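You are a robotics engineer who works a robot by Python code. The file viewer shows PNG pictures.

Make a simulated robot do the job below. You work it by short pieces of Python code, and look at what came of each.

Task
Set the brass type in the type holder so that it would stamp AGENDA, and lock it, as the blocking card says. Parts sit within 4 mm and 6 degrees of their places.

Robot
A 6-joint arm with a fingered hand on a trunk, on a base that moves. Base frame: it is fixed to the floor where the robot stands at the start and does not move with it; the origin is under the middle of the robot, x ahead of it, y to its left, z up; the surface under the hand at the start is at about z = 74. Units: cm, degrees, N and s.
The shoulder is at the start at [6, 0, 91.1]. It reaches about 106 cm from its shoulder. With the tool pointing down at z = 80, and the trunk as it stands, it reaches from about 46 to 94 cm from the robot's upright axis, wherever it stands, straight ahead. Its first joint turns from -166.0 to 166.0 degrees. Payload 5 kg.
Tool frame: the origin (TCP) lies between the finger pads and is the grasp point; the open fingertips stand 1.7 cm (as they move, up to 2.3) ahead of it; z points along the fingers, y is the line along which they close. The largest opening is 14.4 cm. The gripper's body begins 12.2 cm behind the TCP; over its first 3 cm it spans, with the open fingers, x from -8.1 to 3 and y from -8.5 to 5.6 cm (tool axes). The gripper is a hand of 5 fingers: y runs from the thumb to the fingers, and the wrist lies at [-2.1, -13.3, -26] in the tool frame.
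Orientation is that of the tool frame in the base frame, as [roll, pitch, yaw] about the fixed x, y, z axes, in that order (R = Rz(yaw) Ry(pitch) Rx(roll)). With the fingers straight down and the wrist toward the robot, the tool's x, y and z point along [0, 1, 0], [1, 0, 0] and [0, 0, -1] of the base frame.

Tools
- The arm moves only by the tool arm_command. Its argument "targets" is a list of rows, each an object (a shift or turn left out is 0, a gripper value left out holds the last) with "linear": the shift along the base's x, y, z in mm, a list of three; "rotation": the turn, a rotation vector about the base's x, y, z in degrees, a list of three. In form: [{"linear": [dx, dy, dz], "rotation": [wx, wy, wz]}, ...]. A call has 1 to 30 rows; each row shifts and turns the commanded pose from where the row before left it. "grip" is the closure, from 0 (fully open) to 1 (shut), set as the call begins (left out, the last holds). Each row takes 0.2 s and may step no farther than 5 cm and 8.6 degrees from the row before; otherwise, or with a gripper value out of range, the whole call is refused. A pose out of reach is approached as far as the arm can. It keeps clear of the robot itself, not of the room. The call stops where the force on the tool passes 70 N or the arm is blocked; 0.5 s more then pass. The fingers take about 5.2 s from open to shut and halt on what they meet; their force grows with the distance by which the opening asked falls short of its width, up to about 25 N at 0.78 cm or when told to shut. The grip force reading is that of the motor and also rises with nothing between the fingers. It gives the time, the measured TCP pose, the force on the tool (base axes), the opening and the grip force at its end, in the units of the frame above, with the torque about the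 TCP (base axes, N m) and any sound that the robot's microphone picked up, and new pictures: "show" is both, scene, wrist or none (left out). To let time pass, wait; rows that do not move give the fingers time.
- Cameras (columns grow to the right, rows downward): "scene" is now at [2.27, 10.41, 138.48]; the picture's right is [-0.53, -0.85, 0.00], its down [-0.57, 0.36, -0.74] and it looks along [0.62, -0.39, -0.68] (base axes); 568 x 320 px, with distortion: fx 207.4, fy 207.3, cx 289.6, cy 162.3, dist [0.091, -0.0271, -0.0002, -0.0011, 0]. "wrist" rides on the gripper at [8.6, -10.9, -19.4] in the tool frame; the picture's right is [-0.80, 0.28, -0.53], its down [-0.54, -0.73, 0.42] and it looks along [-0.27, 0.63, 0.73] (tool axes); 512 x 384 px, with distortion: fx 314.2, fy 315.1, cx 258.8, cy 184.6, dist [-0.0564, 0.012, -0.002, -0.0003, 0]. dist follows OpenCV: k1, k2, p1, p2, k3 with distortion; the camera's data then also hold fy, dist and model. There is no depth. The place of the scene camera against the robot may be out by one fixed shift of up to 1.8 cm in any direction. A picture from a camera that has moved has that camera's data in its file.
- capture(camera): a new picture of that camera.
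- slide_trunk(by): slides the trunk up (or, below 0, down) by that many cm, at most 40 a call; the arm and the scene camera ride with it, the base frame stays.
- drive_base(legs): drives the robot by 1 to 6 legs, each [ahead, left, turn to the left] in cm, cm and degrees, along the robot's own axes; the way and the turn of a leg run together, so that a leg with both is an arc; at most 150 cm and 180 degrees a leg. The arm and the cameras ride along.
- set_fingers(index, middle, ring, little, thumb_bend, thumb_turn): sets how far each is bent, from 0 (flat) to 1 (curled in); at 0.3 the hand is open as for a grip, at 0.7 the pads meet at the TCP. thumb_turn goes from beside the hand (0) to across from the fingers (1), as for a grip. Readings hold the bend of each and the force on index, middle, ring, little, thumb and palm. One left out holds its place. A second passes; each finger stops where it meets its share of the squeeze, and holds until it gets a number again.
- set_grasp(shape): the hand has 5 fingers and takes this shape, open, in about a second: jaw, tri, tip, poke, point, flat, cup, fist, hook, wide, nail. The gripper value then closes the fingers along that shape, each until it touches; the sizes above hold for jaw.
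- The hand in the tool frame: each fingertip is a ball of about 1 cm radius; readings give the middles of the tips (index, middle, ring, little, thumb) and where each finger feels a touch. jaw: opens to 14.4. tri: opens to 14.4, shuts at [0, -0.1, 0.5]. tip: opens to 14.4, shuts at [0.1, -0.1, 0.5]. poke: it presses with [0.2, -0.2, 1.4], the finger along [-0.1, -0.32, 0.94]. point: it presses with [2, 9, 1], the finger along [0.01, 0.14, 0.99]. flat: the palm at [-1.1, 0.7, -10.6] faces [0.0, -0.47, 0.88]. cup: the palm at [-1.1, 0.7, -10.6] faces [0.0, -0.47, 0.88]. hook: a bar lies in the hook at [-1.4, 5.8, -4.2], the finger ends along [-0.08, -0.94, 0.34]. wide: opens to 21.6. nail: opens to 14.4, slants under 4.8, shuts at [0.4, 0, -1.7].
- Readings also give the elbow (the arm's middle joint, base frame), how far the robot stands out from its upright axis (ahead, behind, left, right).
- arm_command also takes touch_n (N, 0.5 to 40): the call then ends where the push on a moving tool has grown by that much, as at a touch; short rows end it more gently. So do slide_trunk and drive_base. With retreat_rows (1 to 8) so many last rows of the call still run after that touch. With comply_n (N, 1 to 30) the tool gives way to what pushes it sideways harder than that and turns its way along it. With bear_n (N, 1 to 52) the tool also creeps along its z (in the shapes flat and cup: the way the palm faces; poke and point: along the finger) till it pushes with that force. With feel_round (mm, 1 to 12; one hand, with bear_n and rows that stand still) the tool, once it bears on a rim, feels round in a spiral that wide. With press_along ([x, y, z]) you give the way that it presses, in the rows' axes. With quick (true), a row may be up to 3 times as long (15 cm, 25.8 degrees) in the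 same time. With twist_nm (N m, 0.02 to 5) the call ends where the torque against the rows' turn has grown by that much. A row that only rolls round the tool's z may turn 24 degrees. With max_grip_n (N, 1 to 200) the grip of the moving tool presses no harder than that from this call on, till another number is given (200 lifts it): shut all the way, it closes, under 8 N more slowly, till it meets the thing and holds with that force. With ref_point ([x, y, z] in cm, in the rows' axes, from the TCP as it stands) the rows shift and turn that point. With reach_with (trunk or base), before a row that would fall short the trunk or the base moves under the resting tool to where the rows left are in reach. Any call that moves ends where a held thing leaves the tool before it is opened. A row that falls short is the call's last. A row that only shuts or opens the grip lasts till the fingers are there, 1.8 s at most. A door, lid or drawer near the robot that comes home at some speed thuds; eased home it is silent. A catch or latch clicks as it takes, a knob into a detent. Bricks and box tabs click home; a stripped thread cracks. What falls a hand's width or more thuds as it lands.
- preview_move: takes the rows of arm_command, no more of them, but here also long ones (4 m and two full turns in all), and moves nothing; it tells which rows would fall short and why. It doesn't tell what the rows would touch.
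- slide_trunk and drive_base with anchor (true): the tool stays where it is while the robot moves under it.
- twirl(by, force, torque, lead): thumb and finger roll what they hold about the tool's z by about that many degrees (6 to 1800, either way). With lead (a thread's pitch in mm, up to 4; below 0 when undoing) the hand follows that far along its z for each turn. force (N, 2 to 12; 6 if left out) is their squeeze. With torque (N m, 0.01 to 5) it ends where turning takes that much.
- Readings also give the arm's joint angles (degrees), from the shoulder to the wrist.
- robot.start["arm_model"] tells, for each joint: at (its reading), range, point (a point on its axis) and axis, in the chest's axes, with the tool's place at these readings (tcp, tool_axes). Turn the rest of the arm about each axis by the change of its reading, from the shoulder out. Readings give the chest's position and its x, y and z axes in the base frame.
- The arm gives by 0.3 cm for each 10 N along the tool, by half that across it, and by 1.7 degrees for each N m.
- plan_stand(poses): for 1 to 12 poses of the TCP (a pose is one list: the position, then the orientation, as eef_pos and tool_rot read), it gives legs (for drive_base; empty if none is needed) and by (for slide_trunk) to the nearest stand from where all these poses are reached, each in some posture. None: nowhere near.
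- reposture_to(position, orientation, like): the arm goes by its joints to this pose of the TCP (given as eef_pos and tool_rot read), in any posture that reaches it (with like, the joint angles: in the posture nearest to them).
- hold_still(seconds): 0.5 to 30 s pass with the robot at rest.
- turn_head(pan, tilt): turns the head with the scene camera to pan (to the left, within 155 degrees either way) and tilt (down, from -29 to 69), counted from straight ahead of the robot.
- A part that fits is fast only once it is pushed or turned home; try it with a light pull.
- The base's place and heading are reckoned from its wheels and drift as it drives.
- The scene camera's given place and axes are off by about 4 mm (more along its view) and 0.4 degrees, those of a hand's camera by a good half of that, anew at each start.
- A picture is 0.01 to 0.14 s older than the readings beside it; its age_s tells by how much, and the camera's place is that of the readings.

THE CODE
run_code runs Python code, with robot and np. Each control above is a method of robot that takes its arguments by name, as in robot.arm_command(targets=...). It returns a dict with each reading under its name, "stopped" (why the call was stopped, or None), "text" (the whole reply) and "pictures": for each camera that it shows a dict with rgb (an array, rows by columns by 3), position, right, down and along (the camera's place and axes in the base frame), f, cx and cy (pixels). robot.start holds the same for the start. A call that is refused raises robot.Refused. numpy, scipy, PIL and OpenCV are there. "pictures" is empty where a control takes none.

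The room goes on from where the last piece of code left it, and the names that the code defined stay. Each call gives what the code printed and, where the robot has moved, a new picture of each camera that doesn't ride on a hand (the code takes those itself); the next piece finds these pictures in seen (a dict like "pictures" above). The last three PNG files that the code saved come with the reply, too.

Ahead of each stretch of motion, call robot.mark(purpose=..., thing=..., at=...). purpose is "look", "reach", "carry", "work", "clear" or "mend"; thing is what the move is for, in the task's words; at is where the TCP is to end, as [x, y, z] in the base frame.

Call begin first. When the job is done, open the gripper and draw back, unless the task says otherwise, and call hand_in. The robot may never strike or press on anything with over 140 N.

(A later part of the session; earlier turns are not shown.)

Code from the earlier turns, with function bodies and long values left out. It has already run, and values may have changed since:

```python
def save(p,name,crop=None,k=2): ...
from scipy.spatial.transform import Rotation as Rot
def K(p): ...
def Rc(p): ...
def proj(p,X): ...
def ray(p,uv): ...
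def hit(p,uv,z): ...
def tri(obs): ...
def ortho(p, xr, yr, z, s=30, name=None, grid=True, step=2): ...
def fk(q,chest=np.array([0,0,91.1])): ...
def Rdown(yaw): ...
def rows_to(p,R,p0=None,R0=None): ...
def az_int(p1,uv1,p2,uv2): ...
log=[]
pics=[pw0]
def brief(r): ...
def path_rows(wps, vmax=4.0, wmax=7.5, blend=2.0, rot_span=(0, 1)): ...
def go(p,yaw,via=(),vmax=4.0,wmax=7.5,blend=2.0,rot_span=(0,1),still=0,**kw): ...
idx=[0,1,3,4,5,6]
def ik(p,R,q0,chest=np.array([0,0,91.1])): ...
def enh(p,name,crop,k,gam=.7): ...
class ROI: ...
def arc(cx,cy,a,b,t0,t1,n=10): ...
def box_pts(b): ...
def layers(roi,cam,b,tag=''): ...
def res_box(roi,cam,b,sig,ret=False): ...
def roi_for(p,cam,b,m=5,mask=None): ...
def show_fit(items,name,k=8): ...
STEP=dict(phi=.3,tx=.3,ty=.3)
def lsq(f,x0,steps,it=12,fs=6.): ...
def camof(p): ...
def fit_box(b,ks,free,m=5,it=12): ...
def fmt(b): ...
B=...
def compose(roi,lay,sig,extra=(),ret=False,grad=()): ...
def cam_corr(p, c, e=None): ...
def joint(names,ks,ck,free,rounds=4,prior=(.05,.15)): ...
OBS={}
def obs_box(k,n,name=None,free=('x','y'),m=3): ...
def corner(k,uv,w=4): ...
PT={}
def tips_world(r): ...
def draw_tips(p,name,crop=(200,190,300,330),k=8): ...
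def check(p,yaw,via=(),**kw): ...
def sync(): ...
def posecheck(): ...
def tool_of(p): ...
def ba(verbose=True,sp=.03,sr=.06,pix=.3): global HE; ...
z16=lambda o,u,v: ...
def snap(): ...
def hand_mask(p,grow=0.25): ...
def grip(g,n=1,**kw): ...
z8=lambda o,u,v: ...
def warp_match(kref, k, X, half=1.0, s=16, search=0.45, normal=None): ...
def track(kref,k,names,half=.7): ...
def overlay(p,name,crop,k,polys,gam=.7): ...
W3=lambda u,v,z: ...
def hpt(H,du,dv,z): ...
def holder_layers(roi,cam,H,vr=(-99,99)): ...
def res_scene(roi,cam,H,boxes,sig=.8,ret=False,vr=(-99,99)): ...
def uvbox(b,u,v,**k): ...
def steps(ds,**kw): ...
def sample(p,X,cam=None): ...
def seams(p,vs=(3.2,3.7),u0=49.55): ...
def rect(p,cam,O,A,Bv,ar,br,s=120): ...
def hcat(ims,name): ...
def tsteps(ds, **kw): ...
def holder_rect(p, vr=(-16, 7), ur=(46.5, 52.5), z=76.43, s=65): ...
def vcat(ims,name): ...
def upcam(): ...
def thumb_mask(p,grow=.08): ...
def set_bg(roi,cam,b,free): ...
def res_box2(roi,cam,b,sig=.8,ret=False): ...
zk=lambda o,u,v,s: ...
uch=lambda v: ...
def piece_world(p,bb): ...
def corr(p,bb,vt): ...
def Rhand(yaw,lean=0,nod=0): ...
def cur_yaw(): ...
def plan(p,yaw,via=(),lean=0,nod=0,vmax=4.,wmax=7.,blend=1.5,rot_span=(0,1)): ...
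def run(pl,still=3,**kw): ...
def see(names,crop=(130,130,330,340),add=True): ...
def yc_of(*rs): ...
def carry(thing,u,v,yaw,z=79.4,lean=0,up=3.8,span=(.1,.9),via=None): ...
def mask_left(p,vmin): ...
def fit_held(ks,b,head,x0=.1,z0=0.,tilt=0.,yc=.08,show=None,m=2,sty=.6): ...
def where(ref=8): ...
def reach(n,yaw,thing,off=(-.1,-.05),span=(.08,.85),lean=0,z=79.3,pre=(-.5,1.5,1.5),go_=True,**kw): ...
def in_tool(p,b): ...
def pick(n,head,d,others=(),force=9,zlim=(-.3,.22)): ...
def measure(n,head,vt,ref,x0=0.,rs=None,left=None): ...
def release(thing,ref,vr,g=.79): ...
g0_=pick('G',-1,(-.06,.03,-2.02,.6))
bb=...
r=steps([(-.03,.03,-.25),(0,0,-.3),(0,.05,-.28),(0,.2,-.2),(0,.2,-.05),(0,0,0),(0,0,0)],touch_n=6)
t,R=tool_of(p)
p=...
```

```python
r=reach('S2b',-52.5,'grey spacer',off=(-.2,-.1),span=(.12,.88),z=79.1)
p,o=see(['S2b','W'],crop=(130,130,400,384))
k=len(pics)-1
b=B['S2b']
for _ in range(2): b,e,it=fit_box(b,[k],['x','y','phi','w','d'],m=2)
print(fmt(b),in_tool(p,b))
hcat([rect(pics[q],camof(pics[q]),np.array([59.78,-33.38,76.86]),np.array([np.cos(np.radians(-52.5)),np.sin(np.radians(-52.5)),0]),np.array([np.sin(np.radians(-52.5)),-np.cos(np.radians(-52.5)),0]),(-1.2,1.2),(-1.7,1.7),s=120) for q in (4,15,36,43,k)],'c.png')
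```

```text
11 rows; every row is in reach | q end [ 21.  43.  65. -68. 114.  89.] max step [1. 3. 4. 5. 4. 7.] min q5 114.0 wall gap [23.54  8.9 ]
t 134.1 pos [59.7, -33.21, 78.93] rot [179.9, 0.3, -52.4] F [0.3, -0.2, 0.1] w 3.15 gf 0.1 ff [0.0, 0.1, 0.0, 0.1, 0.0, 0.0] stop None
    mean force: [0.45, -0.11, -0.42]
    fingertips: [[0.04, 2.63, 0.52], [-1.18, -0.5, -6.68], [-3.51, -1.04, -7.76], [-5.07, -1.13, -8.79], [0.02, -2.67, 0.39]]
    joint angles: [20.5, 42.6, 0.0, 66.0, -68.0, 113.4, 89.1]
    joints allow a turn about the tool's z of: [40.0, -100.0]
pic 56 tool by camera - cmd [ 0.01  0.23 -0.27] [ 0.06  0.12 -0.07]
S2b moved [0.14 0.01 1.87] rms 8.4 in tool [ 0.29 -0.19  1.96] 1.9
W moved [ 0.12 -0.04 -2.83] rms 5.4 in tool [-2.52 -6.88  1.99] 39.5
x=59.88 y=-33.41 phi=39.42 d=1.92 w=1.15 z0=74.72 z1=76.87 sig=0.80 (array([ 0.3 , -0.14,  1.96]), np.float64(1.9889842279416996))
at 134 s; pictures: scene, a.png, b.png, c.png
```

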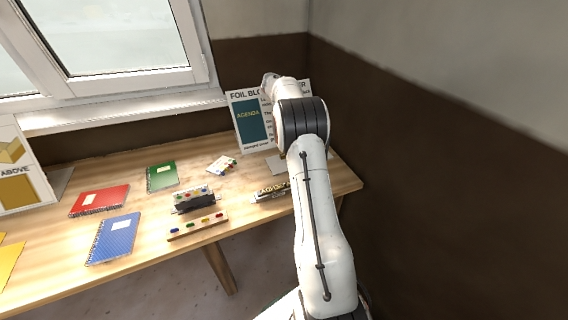

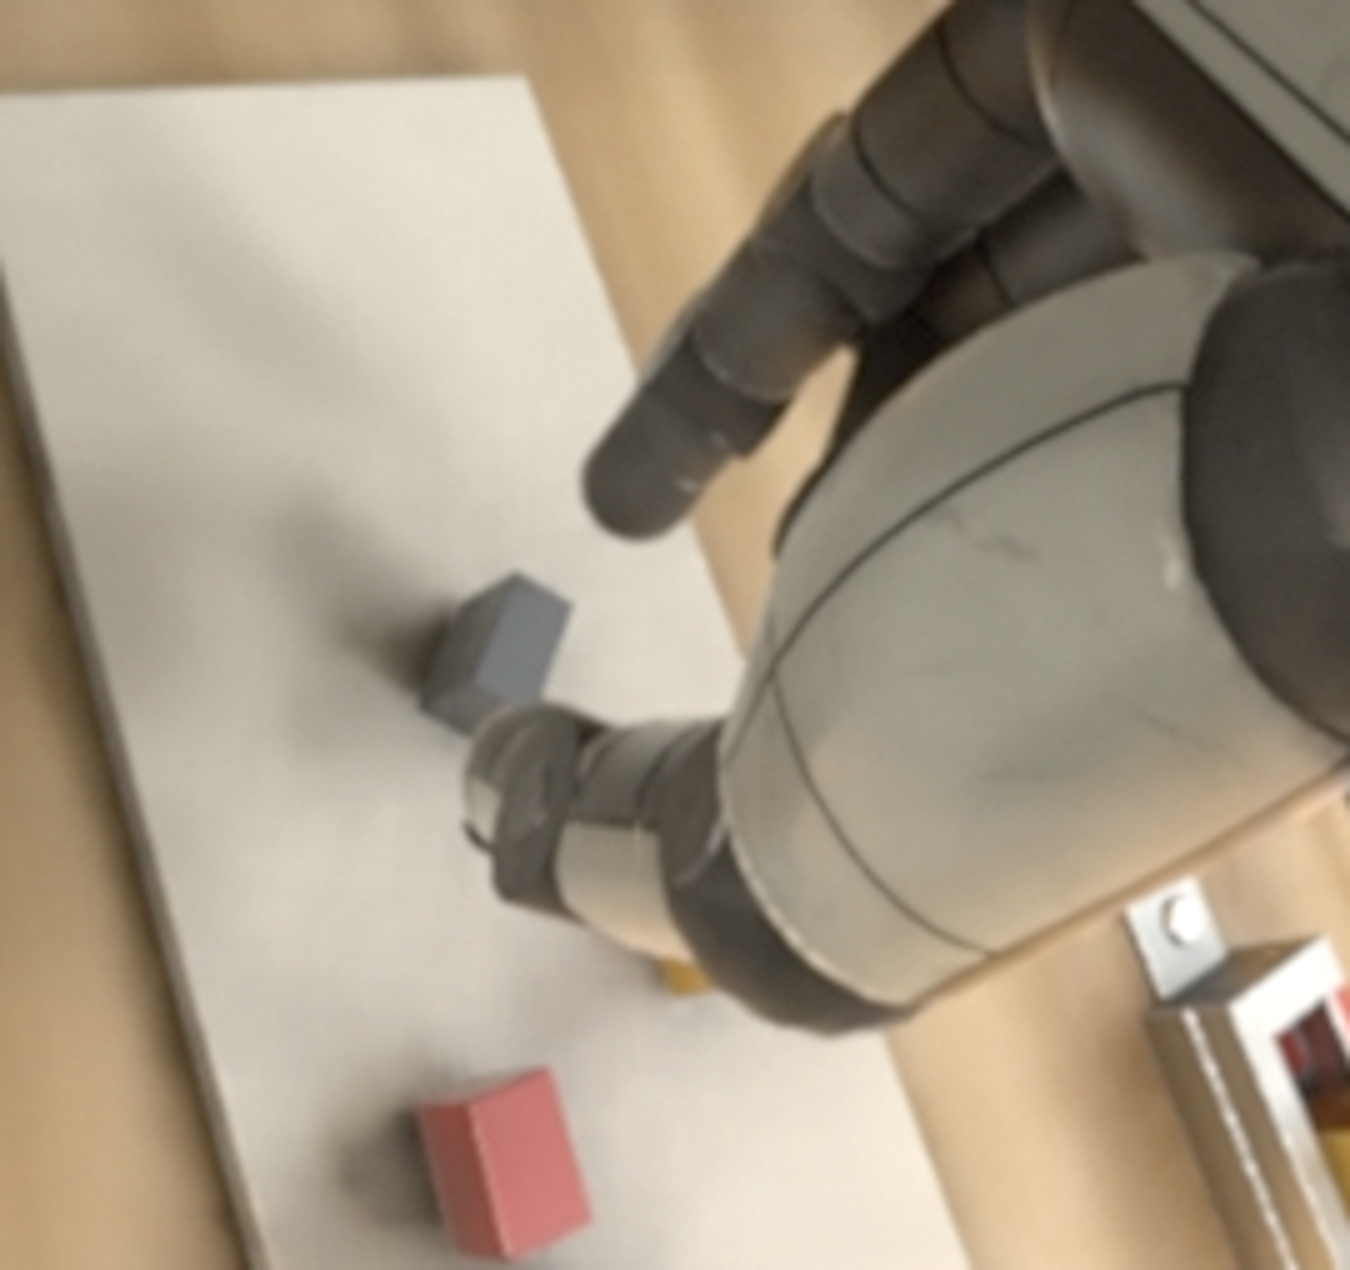

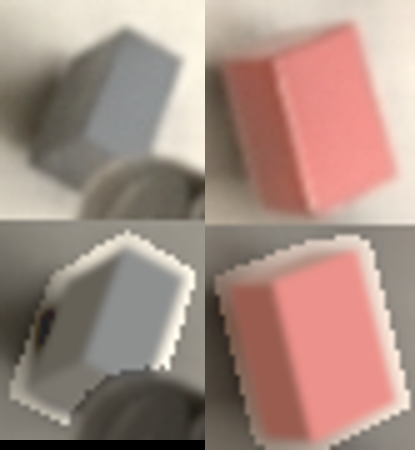

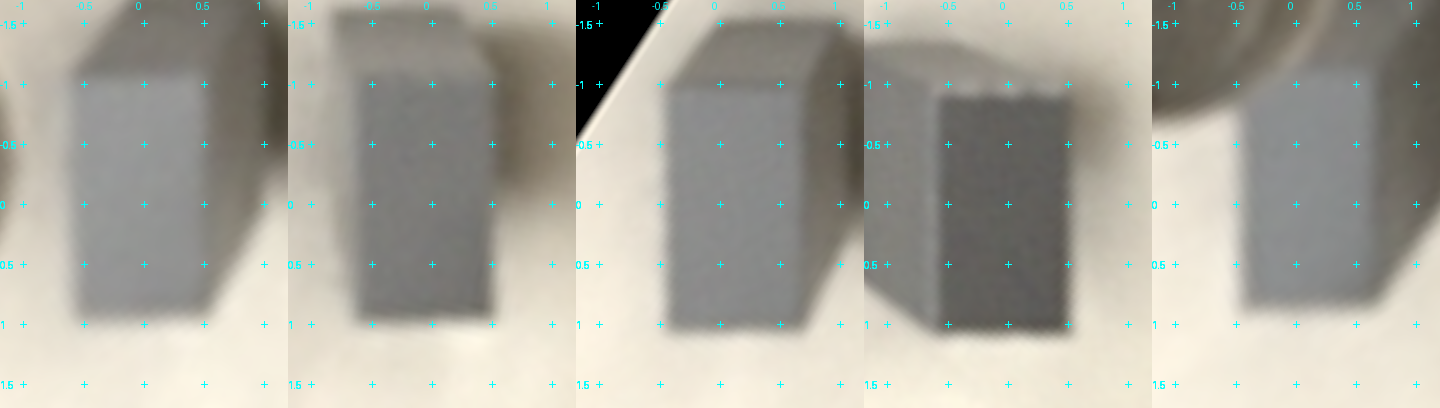

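```python
B['S2b'].update(phi=38.2,d=2.03,w=1.16)
g0_=pick('S2b',-1,(.15,-.1,-2.03,.7),force=8)
if 'touch' in g0_['text'] and g0_['grip_force']>5:
    yc=yc_of(g0_)
    r=carry('grey spacer',49.33+yc,-11.15,-100.4,z=80.05,span=(.18,.88))
    bb,c=measure('S2b',-1,-10.95,39,.05,[g0_,r])
    vcat([holder_rect(pics[-1],(-16,-4),s=110)],'b.png')
```

```text
t 135.4 pos [59.92, -33.28, 76.9] rot [179.9, 0.3, -52.0] F [0.2, 0.0, 0.2] w 3.15 gf 0.0 ff [0.0, 0.0, 0.1, 0.0, 0.0, 0.0] stop None
    fingertips: [[0.04, 2.63, 0.52], [-1.18, -0.5, -6.68], [-3.51, -1.04, -7.76], [-5.07, -1.13, -8.79], [0.02, -2.67, 0.39]]
    joint angles: [20.4, 44.2, 0.0, 66.4, -66.8, 110.8, 91.1]
    joints allow a turn about the tool's z of: [40.0, -90.0]
pic 57 tool by camera - cmd [ 0.12  0.28 -0.22] [ 0.03  0.17 -0.18]
S2b moved [0.01 0.07 1.18] rms 6.9 in tool [-0.    0.1  -0.02] 1.4
t 136.9 pos [59.91, -33.28, 76.92] rot [179.9, 0.3, -52.0] F [-0.4, -0.3, 0.0] w 1.54 gf 8.1 ff [8.0, 0.1, 0.1, 0.0, 7.9, 0.0] stop None
    mean force: [0.0, 0.06, 0.52]
    fingertips: [[0.12, 1.85, 0.58], [-1.24, -0.5, -7.49], [-3.46, -1.03, -8.75], [-5.11, -0.96, -9.48], [0.04, -1.92, 0.39]]
    touch: [[0.21, 1.08, 0.6], -, -, -, [-0.04, -1.0, 0.35]]
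    joint angles: [20.4, 44.2, 0.0, 66.4, -66.8, 110.8, 91.1]
    joints allow a turn about the tool's z of: [40.0, -90.0]
pic 58 tool by camera - cmd [ 0.11  0.29 -0.2 ] [ 0.04  0.16 -0.2 ]
held: top [-0.05  0.02  0.03] bottom [0.15 0.02 2.16] yaw off 1.9 tilt 5.3 -0.0 rms 1.7
piece bottom: du 14.976 v -23.59 left face v -22.31 right -24.73 z 74.71 yaw 49.3 | tool z 76.87
11 rows; every row is in reach | q end [ 19.  27.  90. -49. 124. 128.] max step [1. 2. 4. 4. 4. 7.] min q5 111.0 wall gap [23.57  8.86]
t 139.9 pos [47.23, -18.53, 79.83] rot [-180.0, 0.1, -100.2] F [-0.3, 0.0, -0.1] w 1.55 gf 7.8 ff [8.1, 0.1, 0.1, 0.1, 7.9, 0.1] stop None
    mean force: [0.08, 0.24, -1.16]
    fingertips: [[0.12, 1.85, 0.58], [-1.24, -0.35, -8.32], [-3.58, -0.69, -9.3], [-5.18, -0.76, -10.02], [0.04, -1.92, 0.39]]
    touch: [[0.08, 1.13, 0.56], -, -, -, [-0.02, -1.02, 0.42]]
    joint angles: [19.1, 26.6, 0.0, 90.1, -48.7, 124.1, 128.6]
    joints allow a turn about the tool's z of: [50.0, -150.0]
pic 59 tool by camera - cmd [ 0.19  0.07 -0.12] [0.01 0.04 0.23]
iBR 0.85 [-0.5 -0.1]; iFR 0.95 [-0.7 -0.4]; hBR 0.86 [-1.7 -1. ]; hFR 0.96 [-0.9 -0.6]; mark 0.71 [-1.2 -0.7]; earB 0.98 [-0.7 -0.2]; earF 0.98 [-0.9 -0.4]; 
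tool u,v,z 49.54 -10.98 79.94 yaw -100.2
yc 0.03
held: top [-0.    0.03 -0.05] bottom [-0.04  0.03  2.1 ] yaw off 2.8 tilt -1.0 -0.0 rms 4.0
piece bottom: du -0.018 v -10.94 left face v -10.33 right -11.59 z 77.84 yaw 2.0 | tool z 79.94
corr [ 0.02 -0.01 -2.04 77.84]
at 140 s; pictures: scene, c.png, a.png, b.png
```

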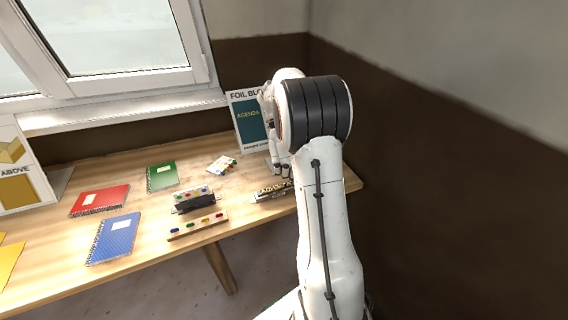

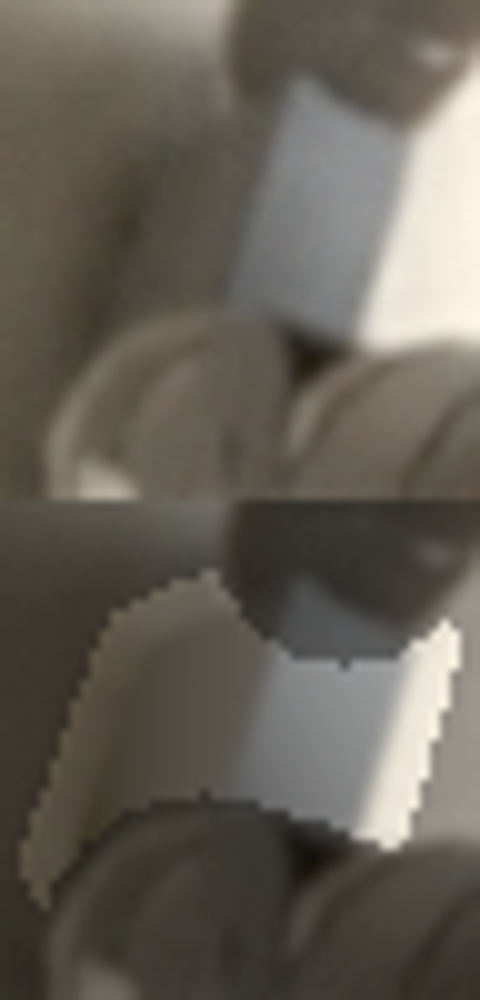

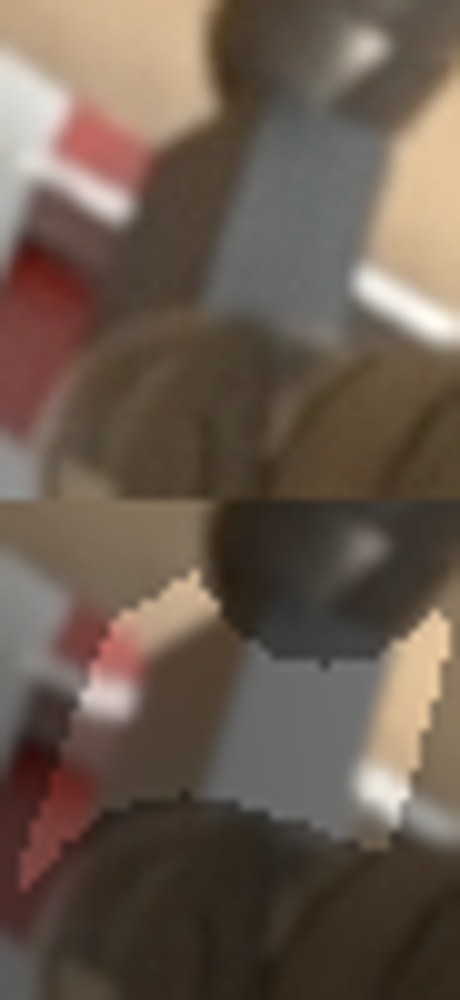

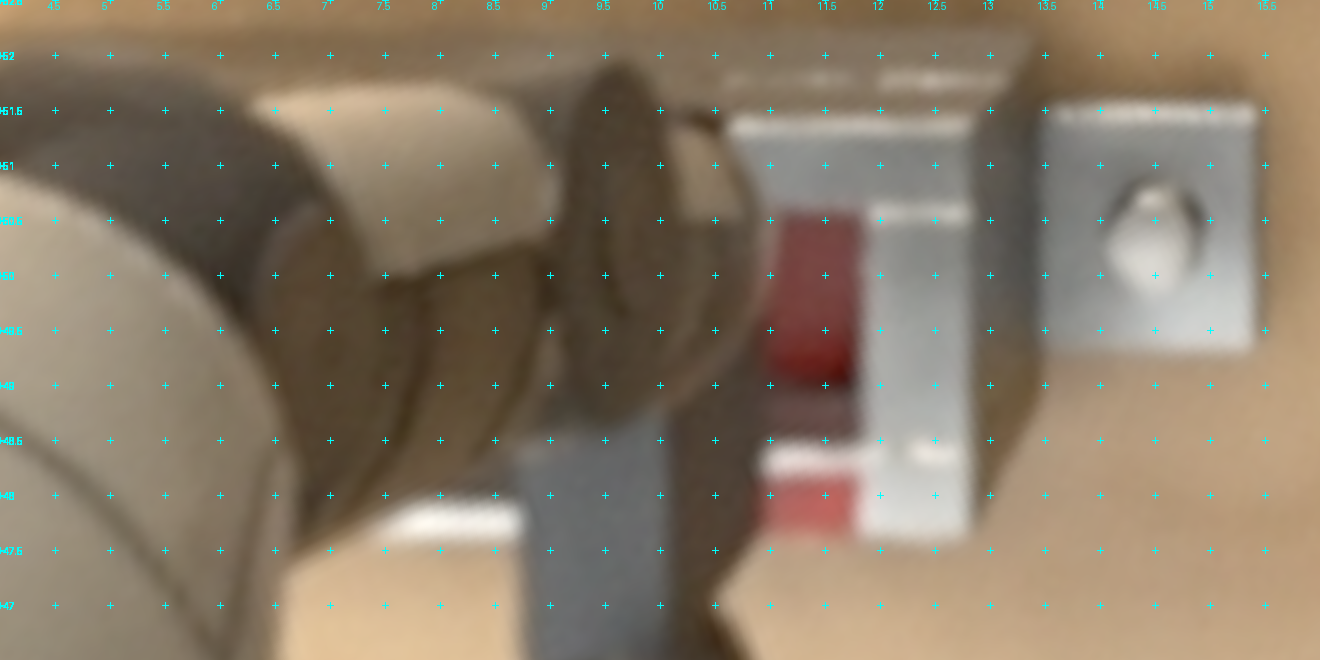

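```python
r=steps([(-.05,-.03,-.3,-1.7),(0,0,-.5),(0,0,-.38),(0,0,0),(0,0,0)],touch_n=6)
p=where(39); c=corr(p,bb,-10.95); print(np.array(c)); vcat([holder_rect(pics[-1],(-16,-4),s=110)],'b.png')
```

```text
t 141.1 pos [47.11, -18.68, 78.74] rot [179.9, 0.1, -102.0] F [-0.5, 0.2, -1.5] w 1.55 gf 7.8 ff [8.1, 0.0, 0.0, 0.0, 8.0, 0.1] stop None
    mean force: [-0.02, 0.05, -0.51]
    fingertips: [[0.12, 1.85, 0.58], [-1.24, -0.35, -8.32], [-3.63, -0.57, -9.31], [-5.18, -0.76, -10.02], [0.04, -1.92, 0.39]]
    touch: [[0.16, 1.09, 0.62], -, -, -, [0.01, -0.99, 0.47]]
    joint angles: [19.5, 27.7, 0.0, 90.3, -46.9, 122.6, 130.9]
    joints allow a turn about the tool's z of: [50.0, -150.0]
pic 60 tool by camera - cmd [ 0.29  0.12 -0.05] [ 0.07  0.13 -0.06]
iFR 0.84 [ 0.  -0.5]; hBR 0.74 [-1.9 -0.6]; hFR 0.92 [ 0.2 -0.2]; earB 0.94 [0.3 0.5]; earF 0.95 [0.4 0.1]; 
tool u,v,z 49.58 -11.03 78.81 yaw -102.2
piece bottom: du 0.02 v -10.99 left face v -10.41 right -11.62 z 76.71 yaw 0.0 | tool z 78.81
[-0.02  0.04 -0.05 76.71]
at 141 s; pictures: scene, b.png
```

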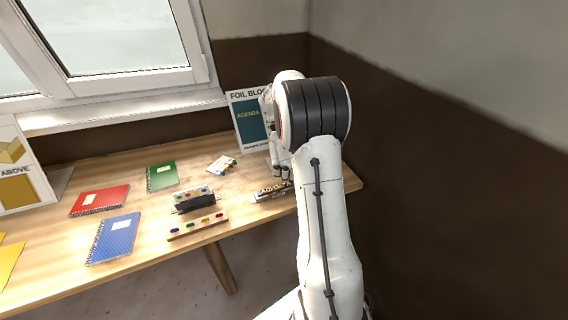

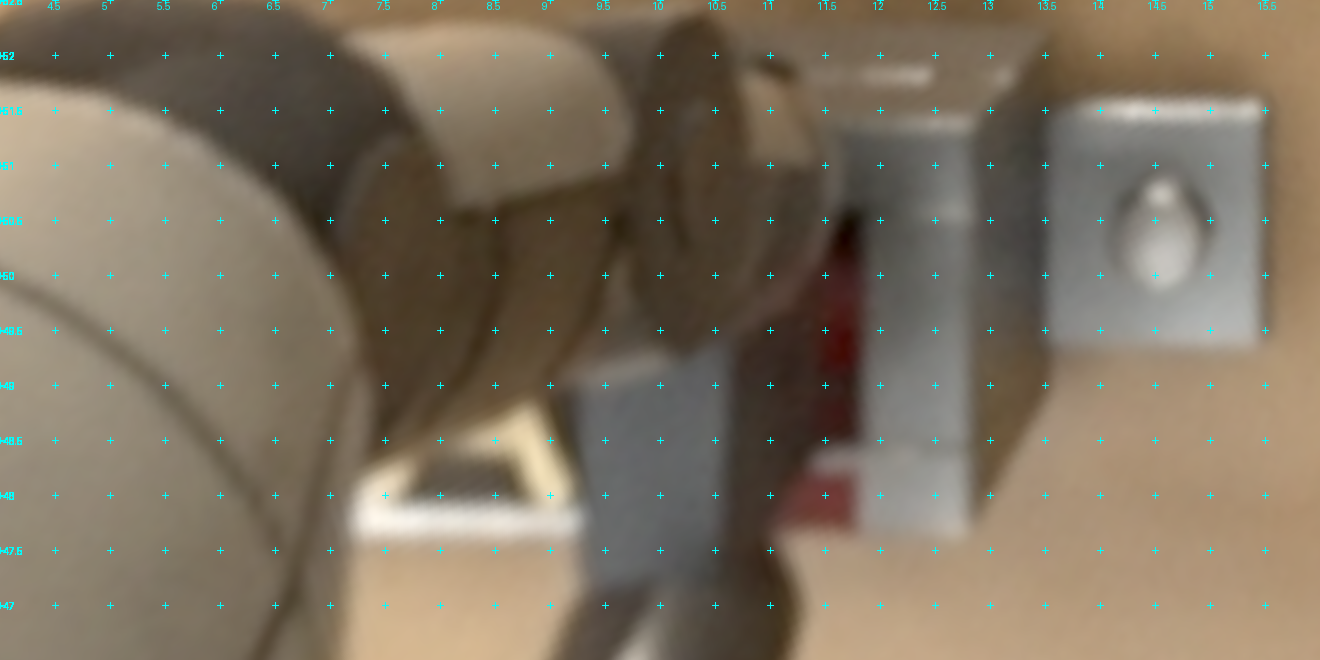

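```python
r=steps([(-.03,0,-.2),(0,0,-.25),(0,.1,-.2),(0,.25,0),(0,.25,0),(0,.25,0),(0,.2,0),(0,0,0),(0,0,0),(0,0,0)],touch_n=6)
p=where(39); c=corr(p,bb,-10.0); vcat([holder_rect(pics[-1],(-16,-4),s=110)],'b.png')
```

```text
t 143.3 pos [47.26, -17.54, 78.11] rot [179.8, 0.1, -102.0] F [-0.1, -1.4, 1.3] w 1.53 gf 7.9 ff [9.2, 0.0, 0.0, 0.0, 8.0, 0.0] stop None
    mean force: [-0.09, -0.6, 0.64]
    fingertips: [[0.12, 1.85, 0.58], [-1.24, -0.35, -8.32], [-3.63, -0.57, -9.31], [-5.18, -0.76, -10.02], [0.04, -1.92, 0.39]]
    touch: [[0.03, 1.17, 0.78], -, -, -, [0.14, -0.98, 0.38]]
    joint angles: [18.5, 27.8, 0.0, 91.1, -45.5, 121.3, 132.6]
    joints allow a turn about the tool's z of: [50.0, -150.0]
pic 61 tool by camera - cmd [ 0.2   0.04 -0.14] [0.06 0.15 0.1 ]
iBR 0.92 [-1.2 -0.6]; iFR 0.94 [-1.4 -0.9]; hBR 0.85 [-2.4 -1.6]; hFR 0.95 [-1.6 -1. ]; mark 0.86 [-1.8 -1.1]; earB 0.98 [-1.3 -0.7]; earF 0.97 [-1.2 -1.1]; 
tool u,v,z 49.5 -9.95 78.12 yaw -102.0
piece bottom: du -0.068 v -9.9 left face v -9.32 right -10.53 z 76.03 yaw 0.2 | tool z 78.12
at 143 s; pictures: scene, b.png
```

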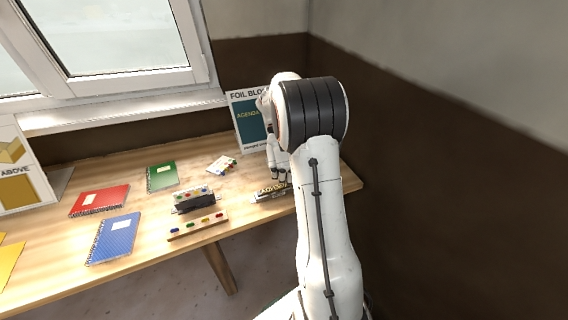

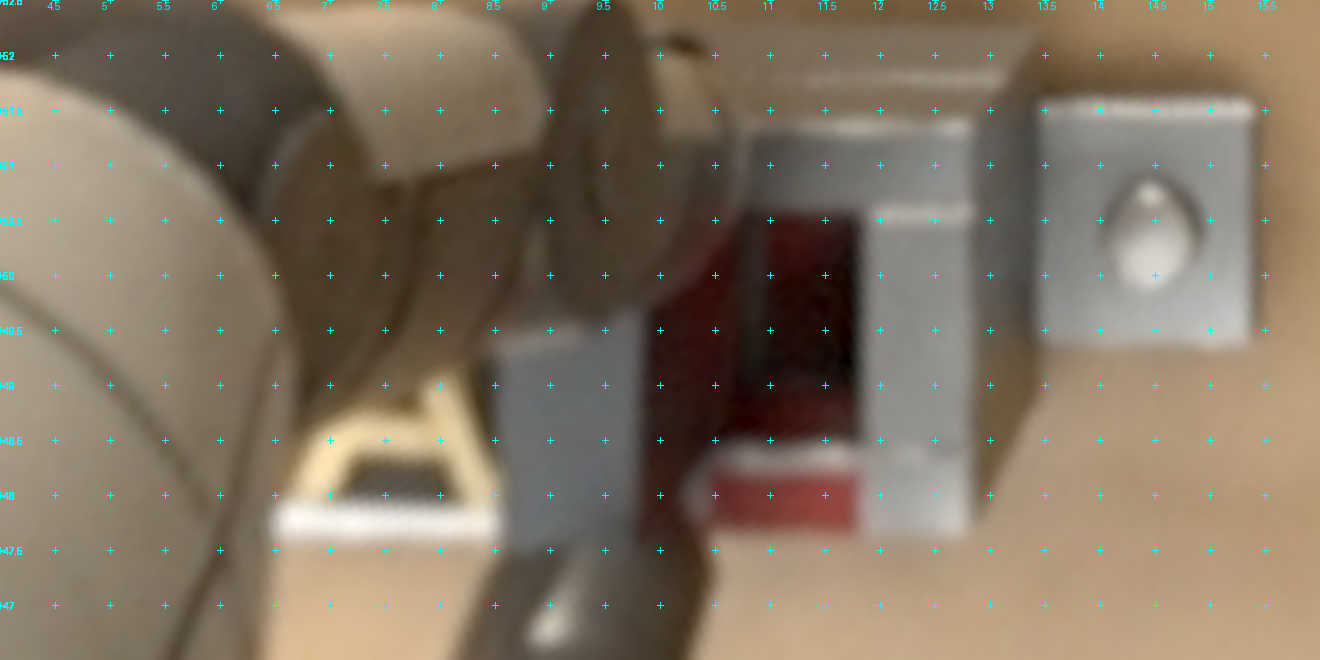

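```python
r=steps([(0,.09,-.03),(0,0,0),(0,0,0)],touch_n=6)
p=release('grey spacer',39,(-16,-4))
vcat([holder_rect(p,(-16,-4),s=110,z=77.5)],'b.png')
hcat([enh(pics[q],None,tuple(int(v) for v in np.r_[proj(camof(pics[q]),PT['W']-[0,0,.8])[0]-27,proj(camof(pics[q]),PT['W']-[0,0,.8])[0]+27]),7,.8) for q in (1,23,5,56)],'c.png')
```

```text
t 144.1 pos [47.39, -17.49, 78.04] rot [179.9, 0.1, -102.0] F [1.4, -0.9, -0.7] w 1.53 gf 8.0 ff [7.1, 0.0, 0.0, 0.0, 9.0, 0.0] stop None
    mean force: [1.74, -1.33, -0.09]
    fingertips: [[0.12, 1.85, 0.58], [-1.24, -0.35, -8.32], [-3.63, -0.57, -9.31], [-5.18, -0.76, -10.02], [0.04, -1.92, 0.39]]
    touch: [[0.14, 1.11, 0.59], -, -, -, [0.08, -0.94, 0.49]]
    joint angles: [18.4, 27.6, 0.0, 91.4, -45.4, 121.1, 132.8]
    joints allow a turn about the tool's z of: [50.0, -150.0]
t 145.6 pos [47.35, -17.43, 78.08] rot [179.9, 0.1, -102.0] F [-0.4, -0.2, 0.0] w 3.23 gf 0.1 ff [0.0, 0.0, 0.1, 0.0, 0.1, 0.1] stop None
    mean force: [0.49, -0.1, 0.3]
    fingertips: [[0.04, 2.55, 0.45], [-1.23, -0.77, -6.98], [-3.49, -0.89, -8.15], [-5.14, -1.22, -8.85], [-0.03, -2.71, 0.51]]
    joint angles: [18.3, 27.6, 0.0, 91.4, -45.3, 121.1, 132.9]
    joints allow a turn about the tool's z of: [50.0, -150.0]
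pic 62 tool by camera - cmd [ 0.27  0.16 -0.1 ] [0.   0.09 0.06]
iBR 0.91 [-0.7  1.2]; iFR 0.91 [-0.8  0.7]; hBR 0.89 [-1.4  0.3]; hFR 0.81 [-0.5  0.6]; mark 0.88 [-1.   0.6]; earB 0.94 [-0.8  0.8]; earF 0.95 [-1.2  0.5]; 
tool u,v,z 49.44 -9.8 78.12 yaw -102.0
at 146 s; pictures: scene, b.png, c.png
```

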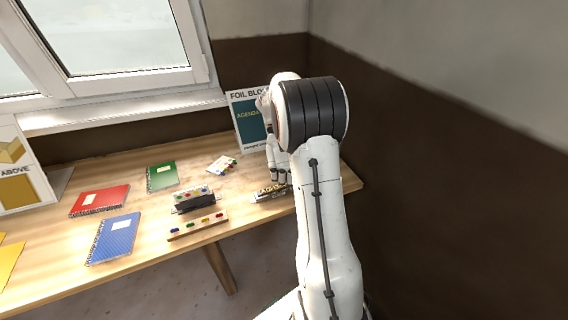

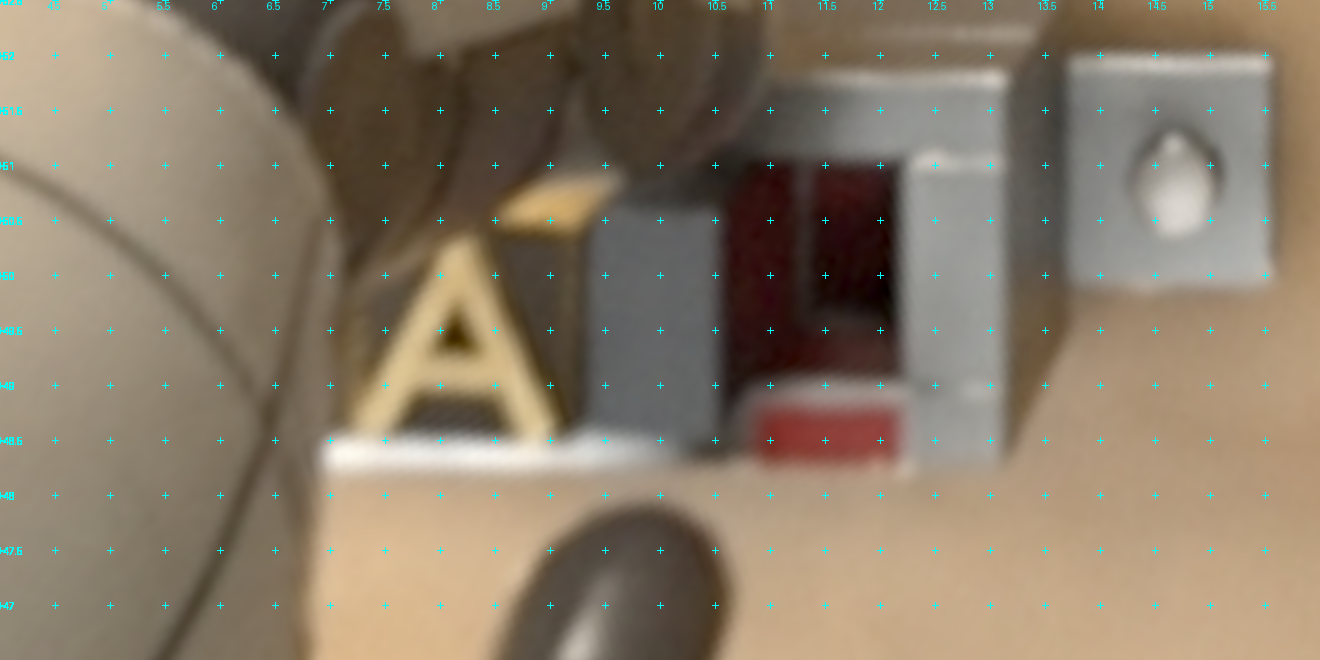

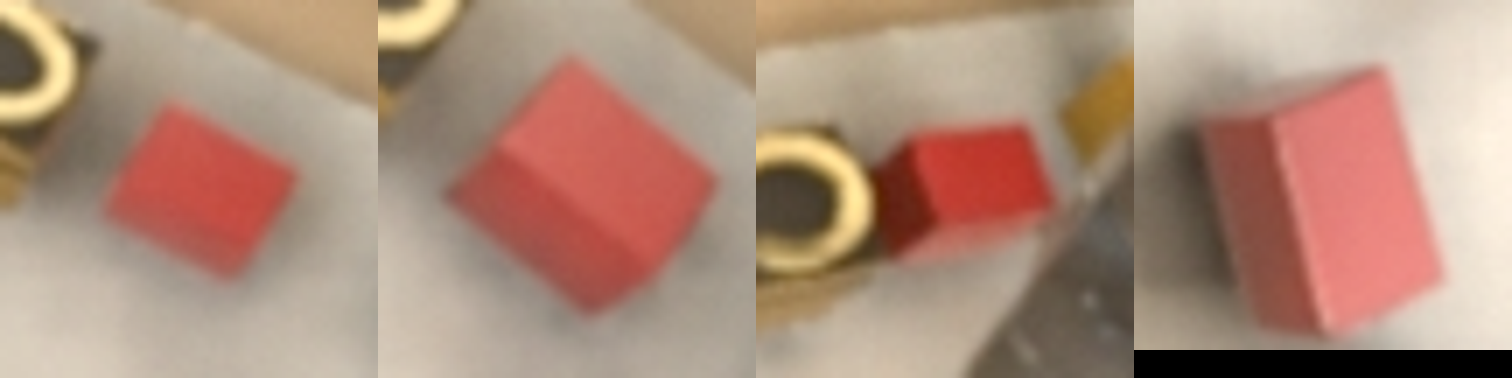

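```python
def box_pts(b):
    R=Rot.from_euler('xyz',[b.get('tx',0),b.get('ty',0),b['phi']],degrees=True).as_matrix()
    L=np.array([[sx*b['d']/2,sy*w/2+o,z] for z,w,o in ((b['z0']-b['z1'],b.get('wb',b['w']),b.get('ob',0)),(0,b['w'],0)) for sx,sy in((1,1),(-1,1),(-1,-1),(1,-1))])
    return L@R.T+[b['x'],b['y'],b['z1']],R
sync(); B['W'].update(z0=74.74,wb=1.0,ob=0.,phi=80)
for k in (22,23,56):
    obs_box(k,'W')
for k in (22,23): obs_box(k,'D'); obs_box(k,'F')
OBS[(56,'trayFR')]=zk((130,130),523,75,5)
ba(False,sp=.07,sr=.1,pix=.35); sync(); B['W']['z0']=74.74
b=B['W']; ks=[0,1,4,22,23,56]
for _ in range(3):
    rois=[roi_for(pics[k],camof(pics[k]),b,4,pics[k]['free']) for k in ks]
    for q,k in zip(rois,ks): set_bg(q,camof(pics[k]),b,pics[k]['free'])
    fr=['x','y','phi','d','w','z1','wb','ob']
    f=lambda x: np.concatenate([res_box2(q,camof(q.p),{**b,**dict(zip(fr,x))}) for q in rois])
    x,rr=lsq(f,[b[q] for q in fr],[STEP.get(q,.01) for q in fr]); b={**b,**dict(zip(fr,x))}
print(fmt(b),rr.std()); B['W']=b
show_fit([(q,res_box2(q,camof(q.p),b,.8,True)) for q in rois],'a.png',6)
print(fmt(B['C']),fmt(B['F']))
ortho(camof(pics[22]),(55,68),(-33,-20),76.9,s=80,name='b.png',step=1)
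print(box_pts(B['C'])[0][4:],box_pts(B['W'])[0][4:])
```

```text
x=63.41 y=-27.09 phi=77.99 d=2.10 w=1.40 z0=74.74 z1=76.86 sig=0.80 wb=0.95 ob=0.01 2.9403724834377916
d=2.02 z0=74.67 z1=77.00 sig=0.80 gh=0.03 ma=0.09 mb=0.19 gr=0.16 nk=0.62 x=64.01 y=-23.81 phi=-9.75 w=2.13 d=2.02 z0=74.75 z1=77.08 sig=0.80 gh=0.03 ma=0.21 mb=0.24 gr=0.15 nk=0.62 x=57.86 y=-27.60 phi=-7.81 w=1.28
[[ 65.18 -22.93  77.  ]
 [ 63.19 -22.59  77.  ]
 [ 62.83 -24.69  77.  ]
 [ 64.82 -25.03  77.  ]] [[ 62.95 -25.92  76.86]
 [ 62.51 -27.97  76.86]
 [ 63.88 -28.26  76.86]
 [ 64.32 -26.21  76.86]]
at 146 s; pictures: a.png, b.png
```

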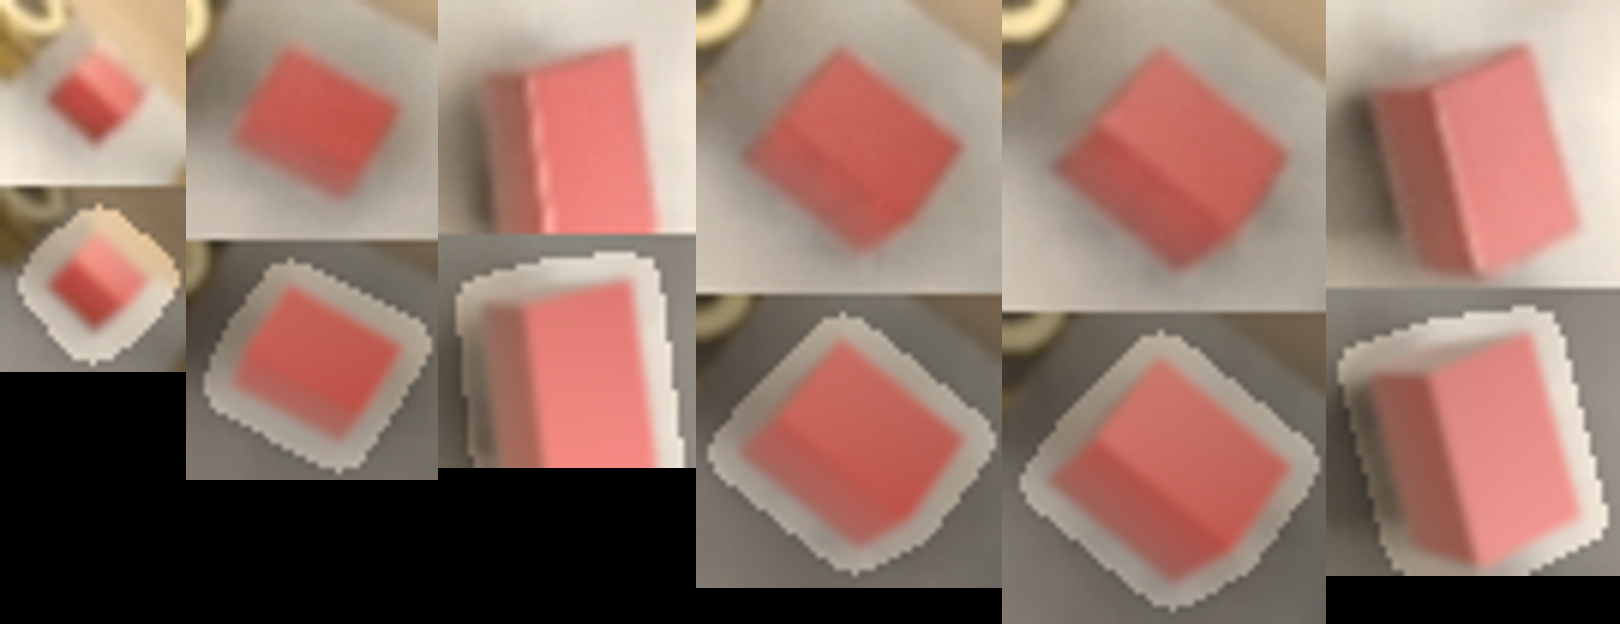

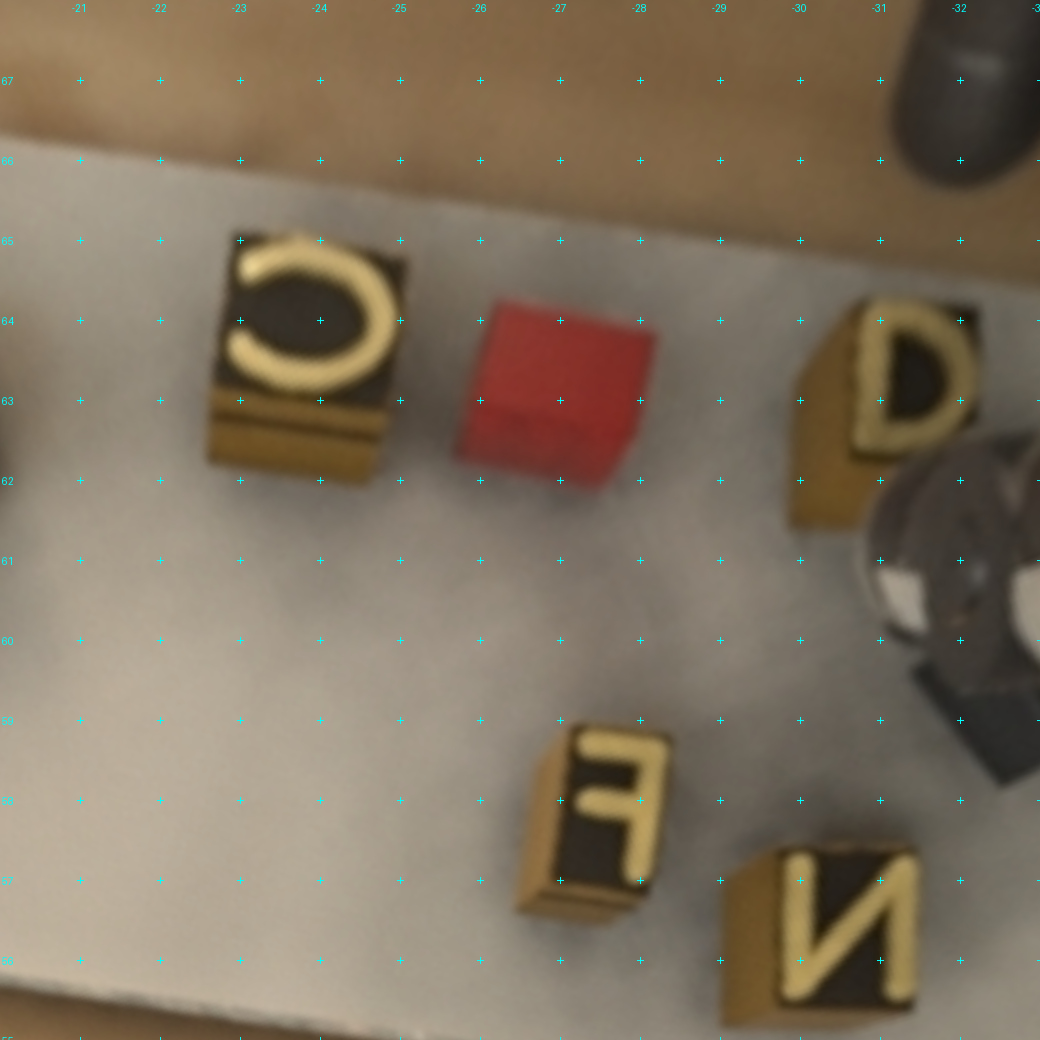

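```python
a=B['W']
for z in (76.9,79.1,80.5):
    for lean in (0,):
        rows=rows_to((a['x'],a['y'],z),Rhand(-102,lean)); print(z,lean,robot.preview_move(targets=rows)['text'].split('\n')[0])
for cz in (91.2,96,101,106):
    for P,y in (((a['x'],a['y'],76.9),-102),((a['x'],a['y'],80),-102),((60,-33,77),-102),((60,-33,77),-12),((47,-19,78),-100)):
        q,e=ik(np.array(P),Rhand(y),np.array(log[-1]['joint angles']),np.array([0,0,cz])); print(cz,np.round(P),y,q[idx].round(0),round(e,2))
```

```text
76.9 0 would fall short: row 1 (row 1: joint 5 at its end (1 is at the shoulder); short by 2.2 cm and 0.0 degrees; the last pose is in reach with the trunk moved by 10.0 cm; with reach_with the robot looks for a place from which the rows are in reach)
79.1 0 would fall short: row 1 (row 1: joint 5 at its end (1 is at the shoulder); short by 3.2 cm and 0.0 degrees; the last pose is in reach with the trunk moved by 10.0 cm; with reach_with the robot looks for a place from which the rows are in reach)
80.5 0 would fall short: row 1 (row 1: joint 5 at its end (1 is at the shoulder); short by 3.8 cm and 0.0 degrees; the last pose is in reach with the trunk moved by 10.0 cm; with reach_with the robot looks for a place from which the rows are in reach)
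91.2 [ 63. -27.  77.] -102 [ 21.  65.  30. -97. 180.  79.] 1.0
91.2 [ 63. -27.  80.] -102 [ 21.  61.  33. -97. 180.  79.] 1.72
91.2 [ 60 -33  77] -102 [  27.   65.   30. -100.  180.   73.] 0.46
91.2 [ 60 -33  77] -12 [ 20.  29.  91. -63.  73.  83.] 0.0
91.2 [ 47 -19  78] -100 [ 19.  28.  91. -47. 120. 131.] 0.0
96 [ 63. -27.  77.] -102 [ 21.  71.  25. -97. 180.  79.] 0.14
96 [ 63. -27.  80.] -102 [ 21.  67.  28. -97. 180.  79.] 0.66
96 [ 60 -33  77] -102 [ 27.  68.  31. -80. 160.  94.] 0.0
96 [ 60 -33  77] -12 [ 20.  33.  93. -63.  68.  89.] 0.0
96 [ 47 -19  78] -100 [ 19.  32.  93. -42. 112. 136.] 0.0
101 [ 63. -27.  77.] -102 [ 21.  75.  26. -73. 156. 103.] 0.0
101 [ 63. -27.  80.] -102 [ 21.  73.  24. -85. 168.  91.] 0.0
101 [ 60 -33  77] -102 [ 27.  71.  33. -68. 146. 106.] 0.0
101 [ 60 -33  77] -12 [ 20.  37.  94. -64.  64.  95.] 0.0
101 [ 47 -19  78] -100 [ 19.  36.  94. -39. 105. 140.] 0.0
106 [ 63. -27.  77.] -102 [ 21.  79.  26. -65. 147. 111.] 0.0
106 [ 63. -27.  80.] -102 [ 21.  76.  26. -70. 152. 107.] 0.0
106 [ 60 -33  77] -102 [ 27.  75.  33. -62. 139. 112.] 0.0
106 [ 60 -33  77] -12 [ 20.  42.  94. -66.  60. 101.] 0.0
106 [ 47 -19  78] -100 [ 19.  41.  94. -36.  98. 143.] 0.0
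at 146 s; pictures: scene
```

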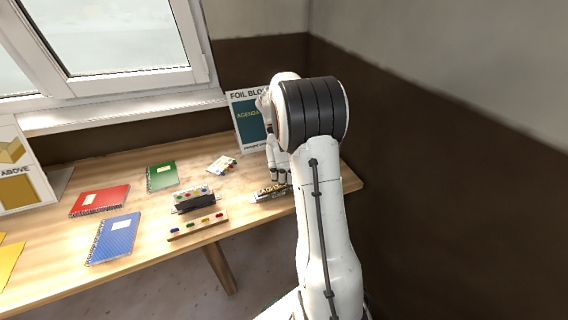

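```python
r=reach('W',78.0,'red wedge',off=(-.15,-.15),span=(.06,.96),z=79.1,grip=.82)
p,o=see(['W','C'],crop=(130,130,400,384))
```

```text
25 rows; every row is in reach | q end [ 31.  18. 105.  21.  29. -49.] max step [ 2.  2.  2. 17.  7. 24.] min q5 25.0 wall gap [20.54 13.79]
t 151.4 pos [63.54, -26.98, 79.03] rot [-180.0, -0.1, 78.1] F [-1.0, 0.4, -0.1] w 2.55 gf 0.1 ff [0.0, 0.0, 0.0, 0.1, 0.0, 0.1] stop None
    mean force: [0.04, 0.07, -0.21]
    fingertips: [[0.06, 2.45, 0.62], [-1.19, -0.55, -6.72], [-3.53, -1.03, -7.92], [-5.05, -1.11, -8.86], [-0.04, -2.43, 0.47]]
    joint angles: [30.9, 17.6, 0.0, 104.6, 20.5, 28.8, -48.3]
    joints allow a turn about the tool's z of: [0.0, -100.0]
pic 63 tool by camera - cmd [ 0.21  0.19 -0.14] [ 0.   -0.07  0.1 ]
W moved [-0.08 -0.1   0.83] rms 5.0 in tool [-0.17 -0.11  2.11] -89.3
C moved [-0.06 -0.08  1.55] rms 10.8 in tool [ 3.19 -0.2   1.96] 3.7
at 151 s; pictures: scene, a.png, b.png
```

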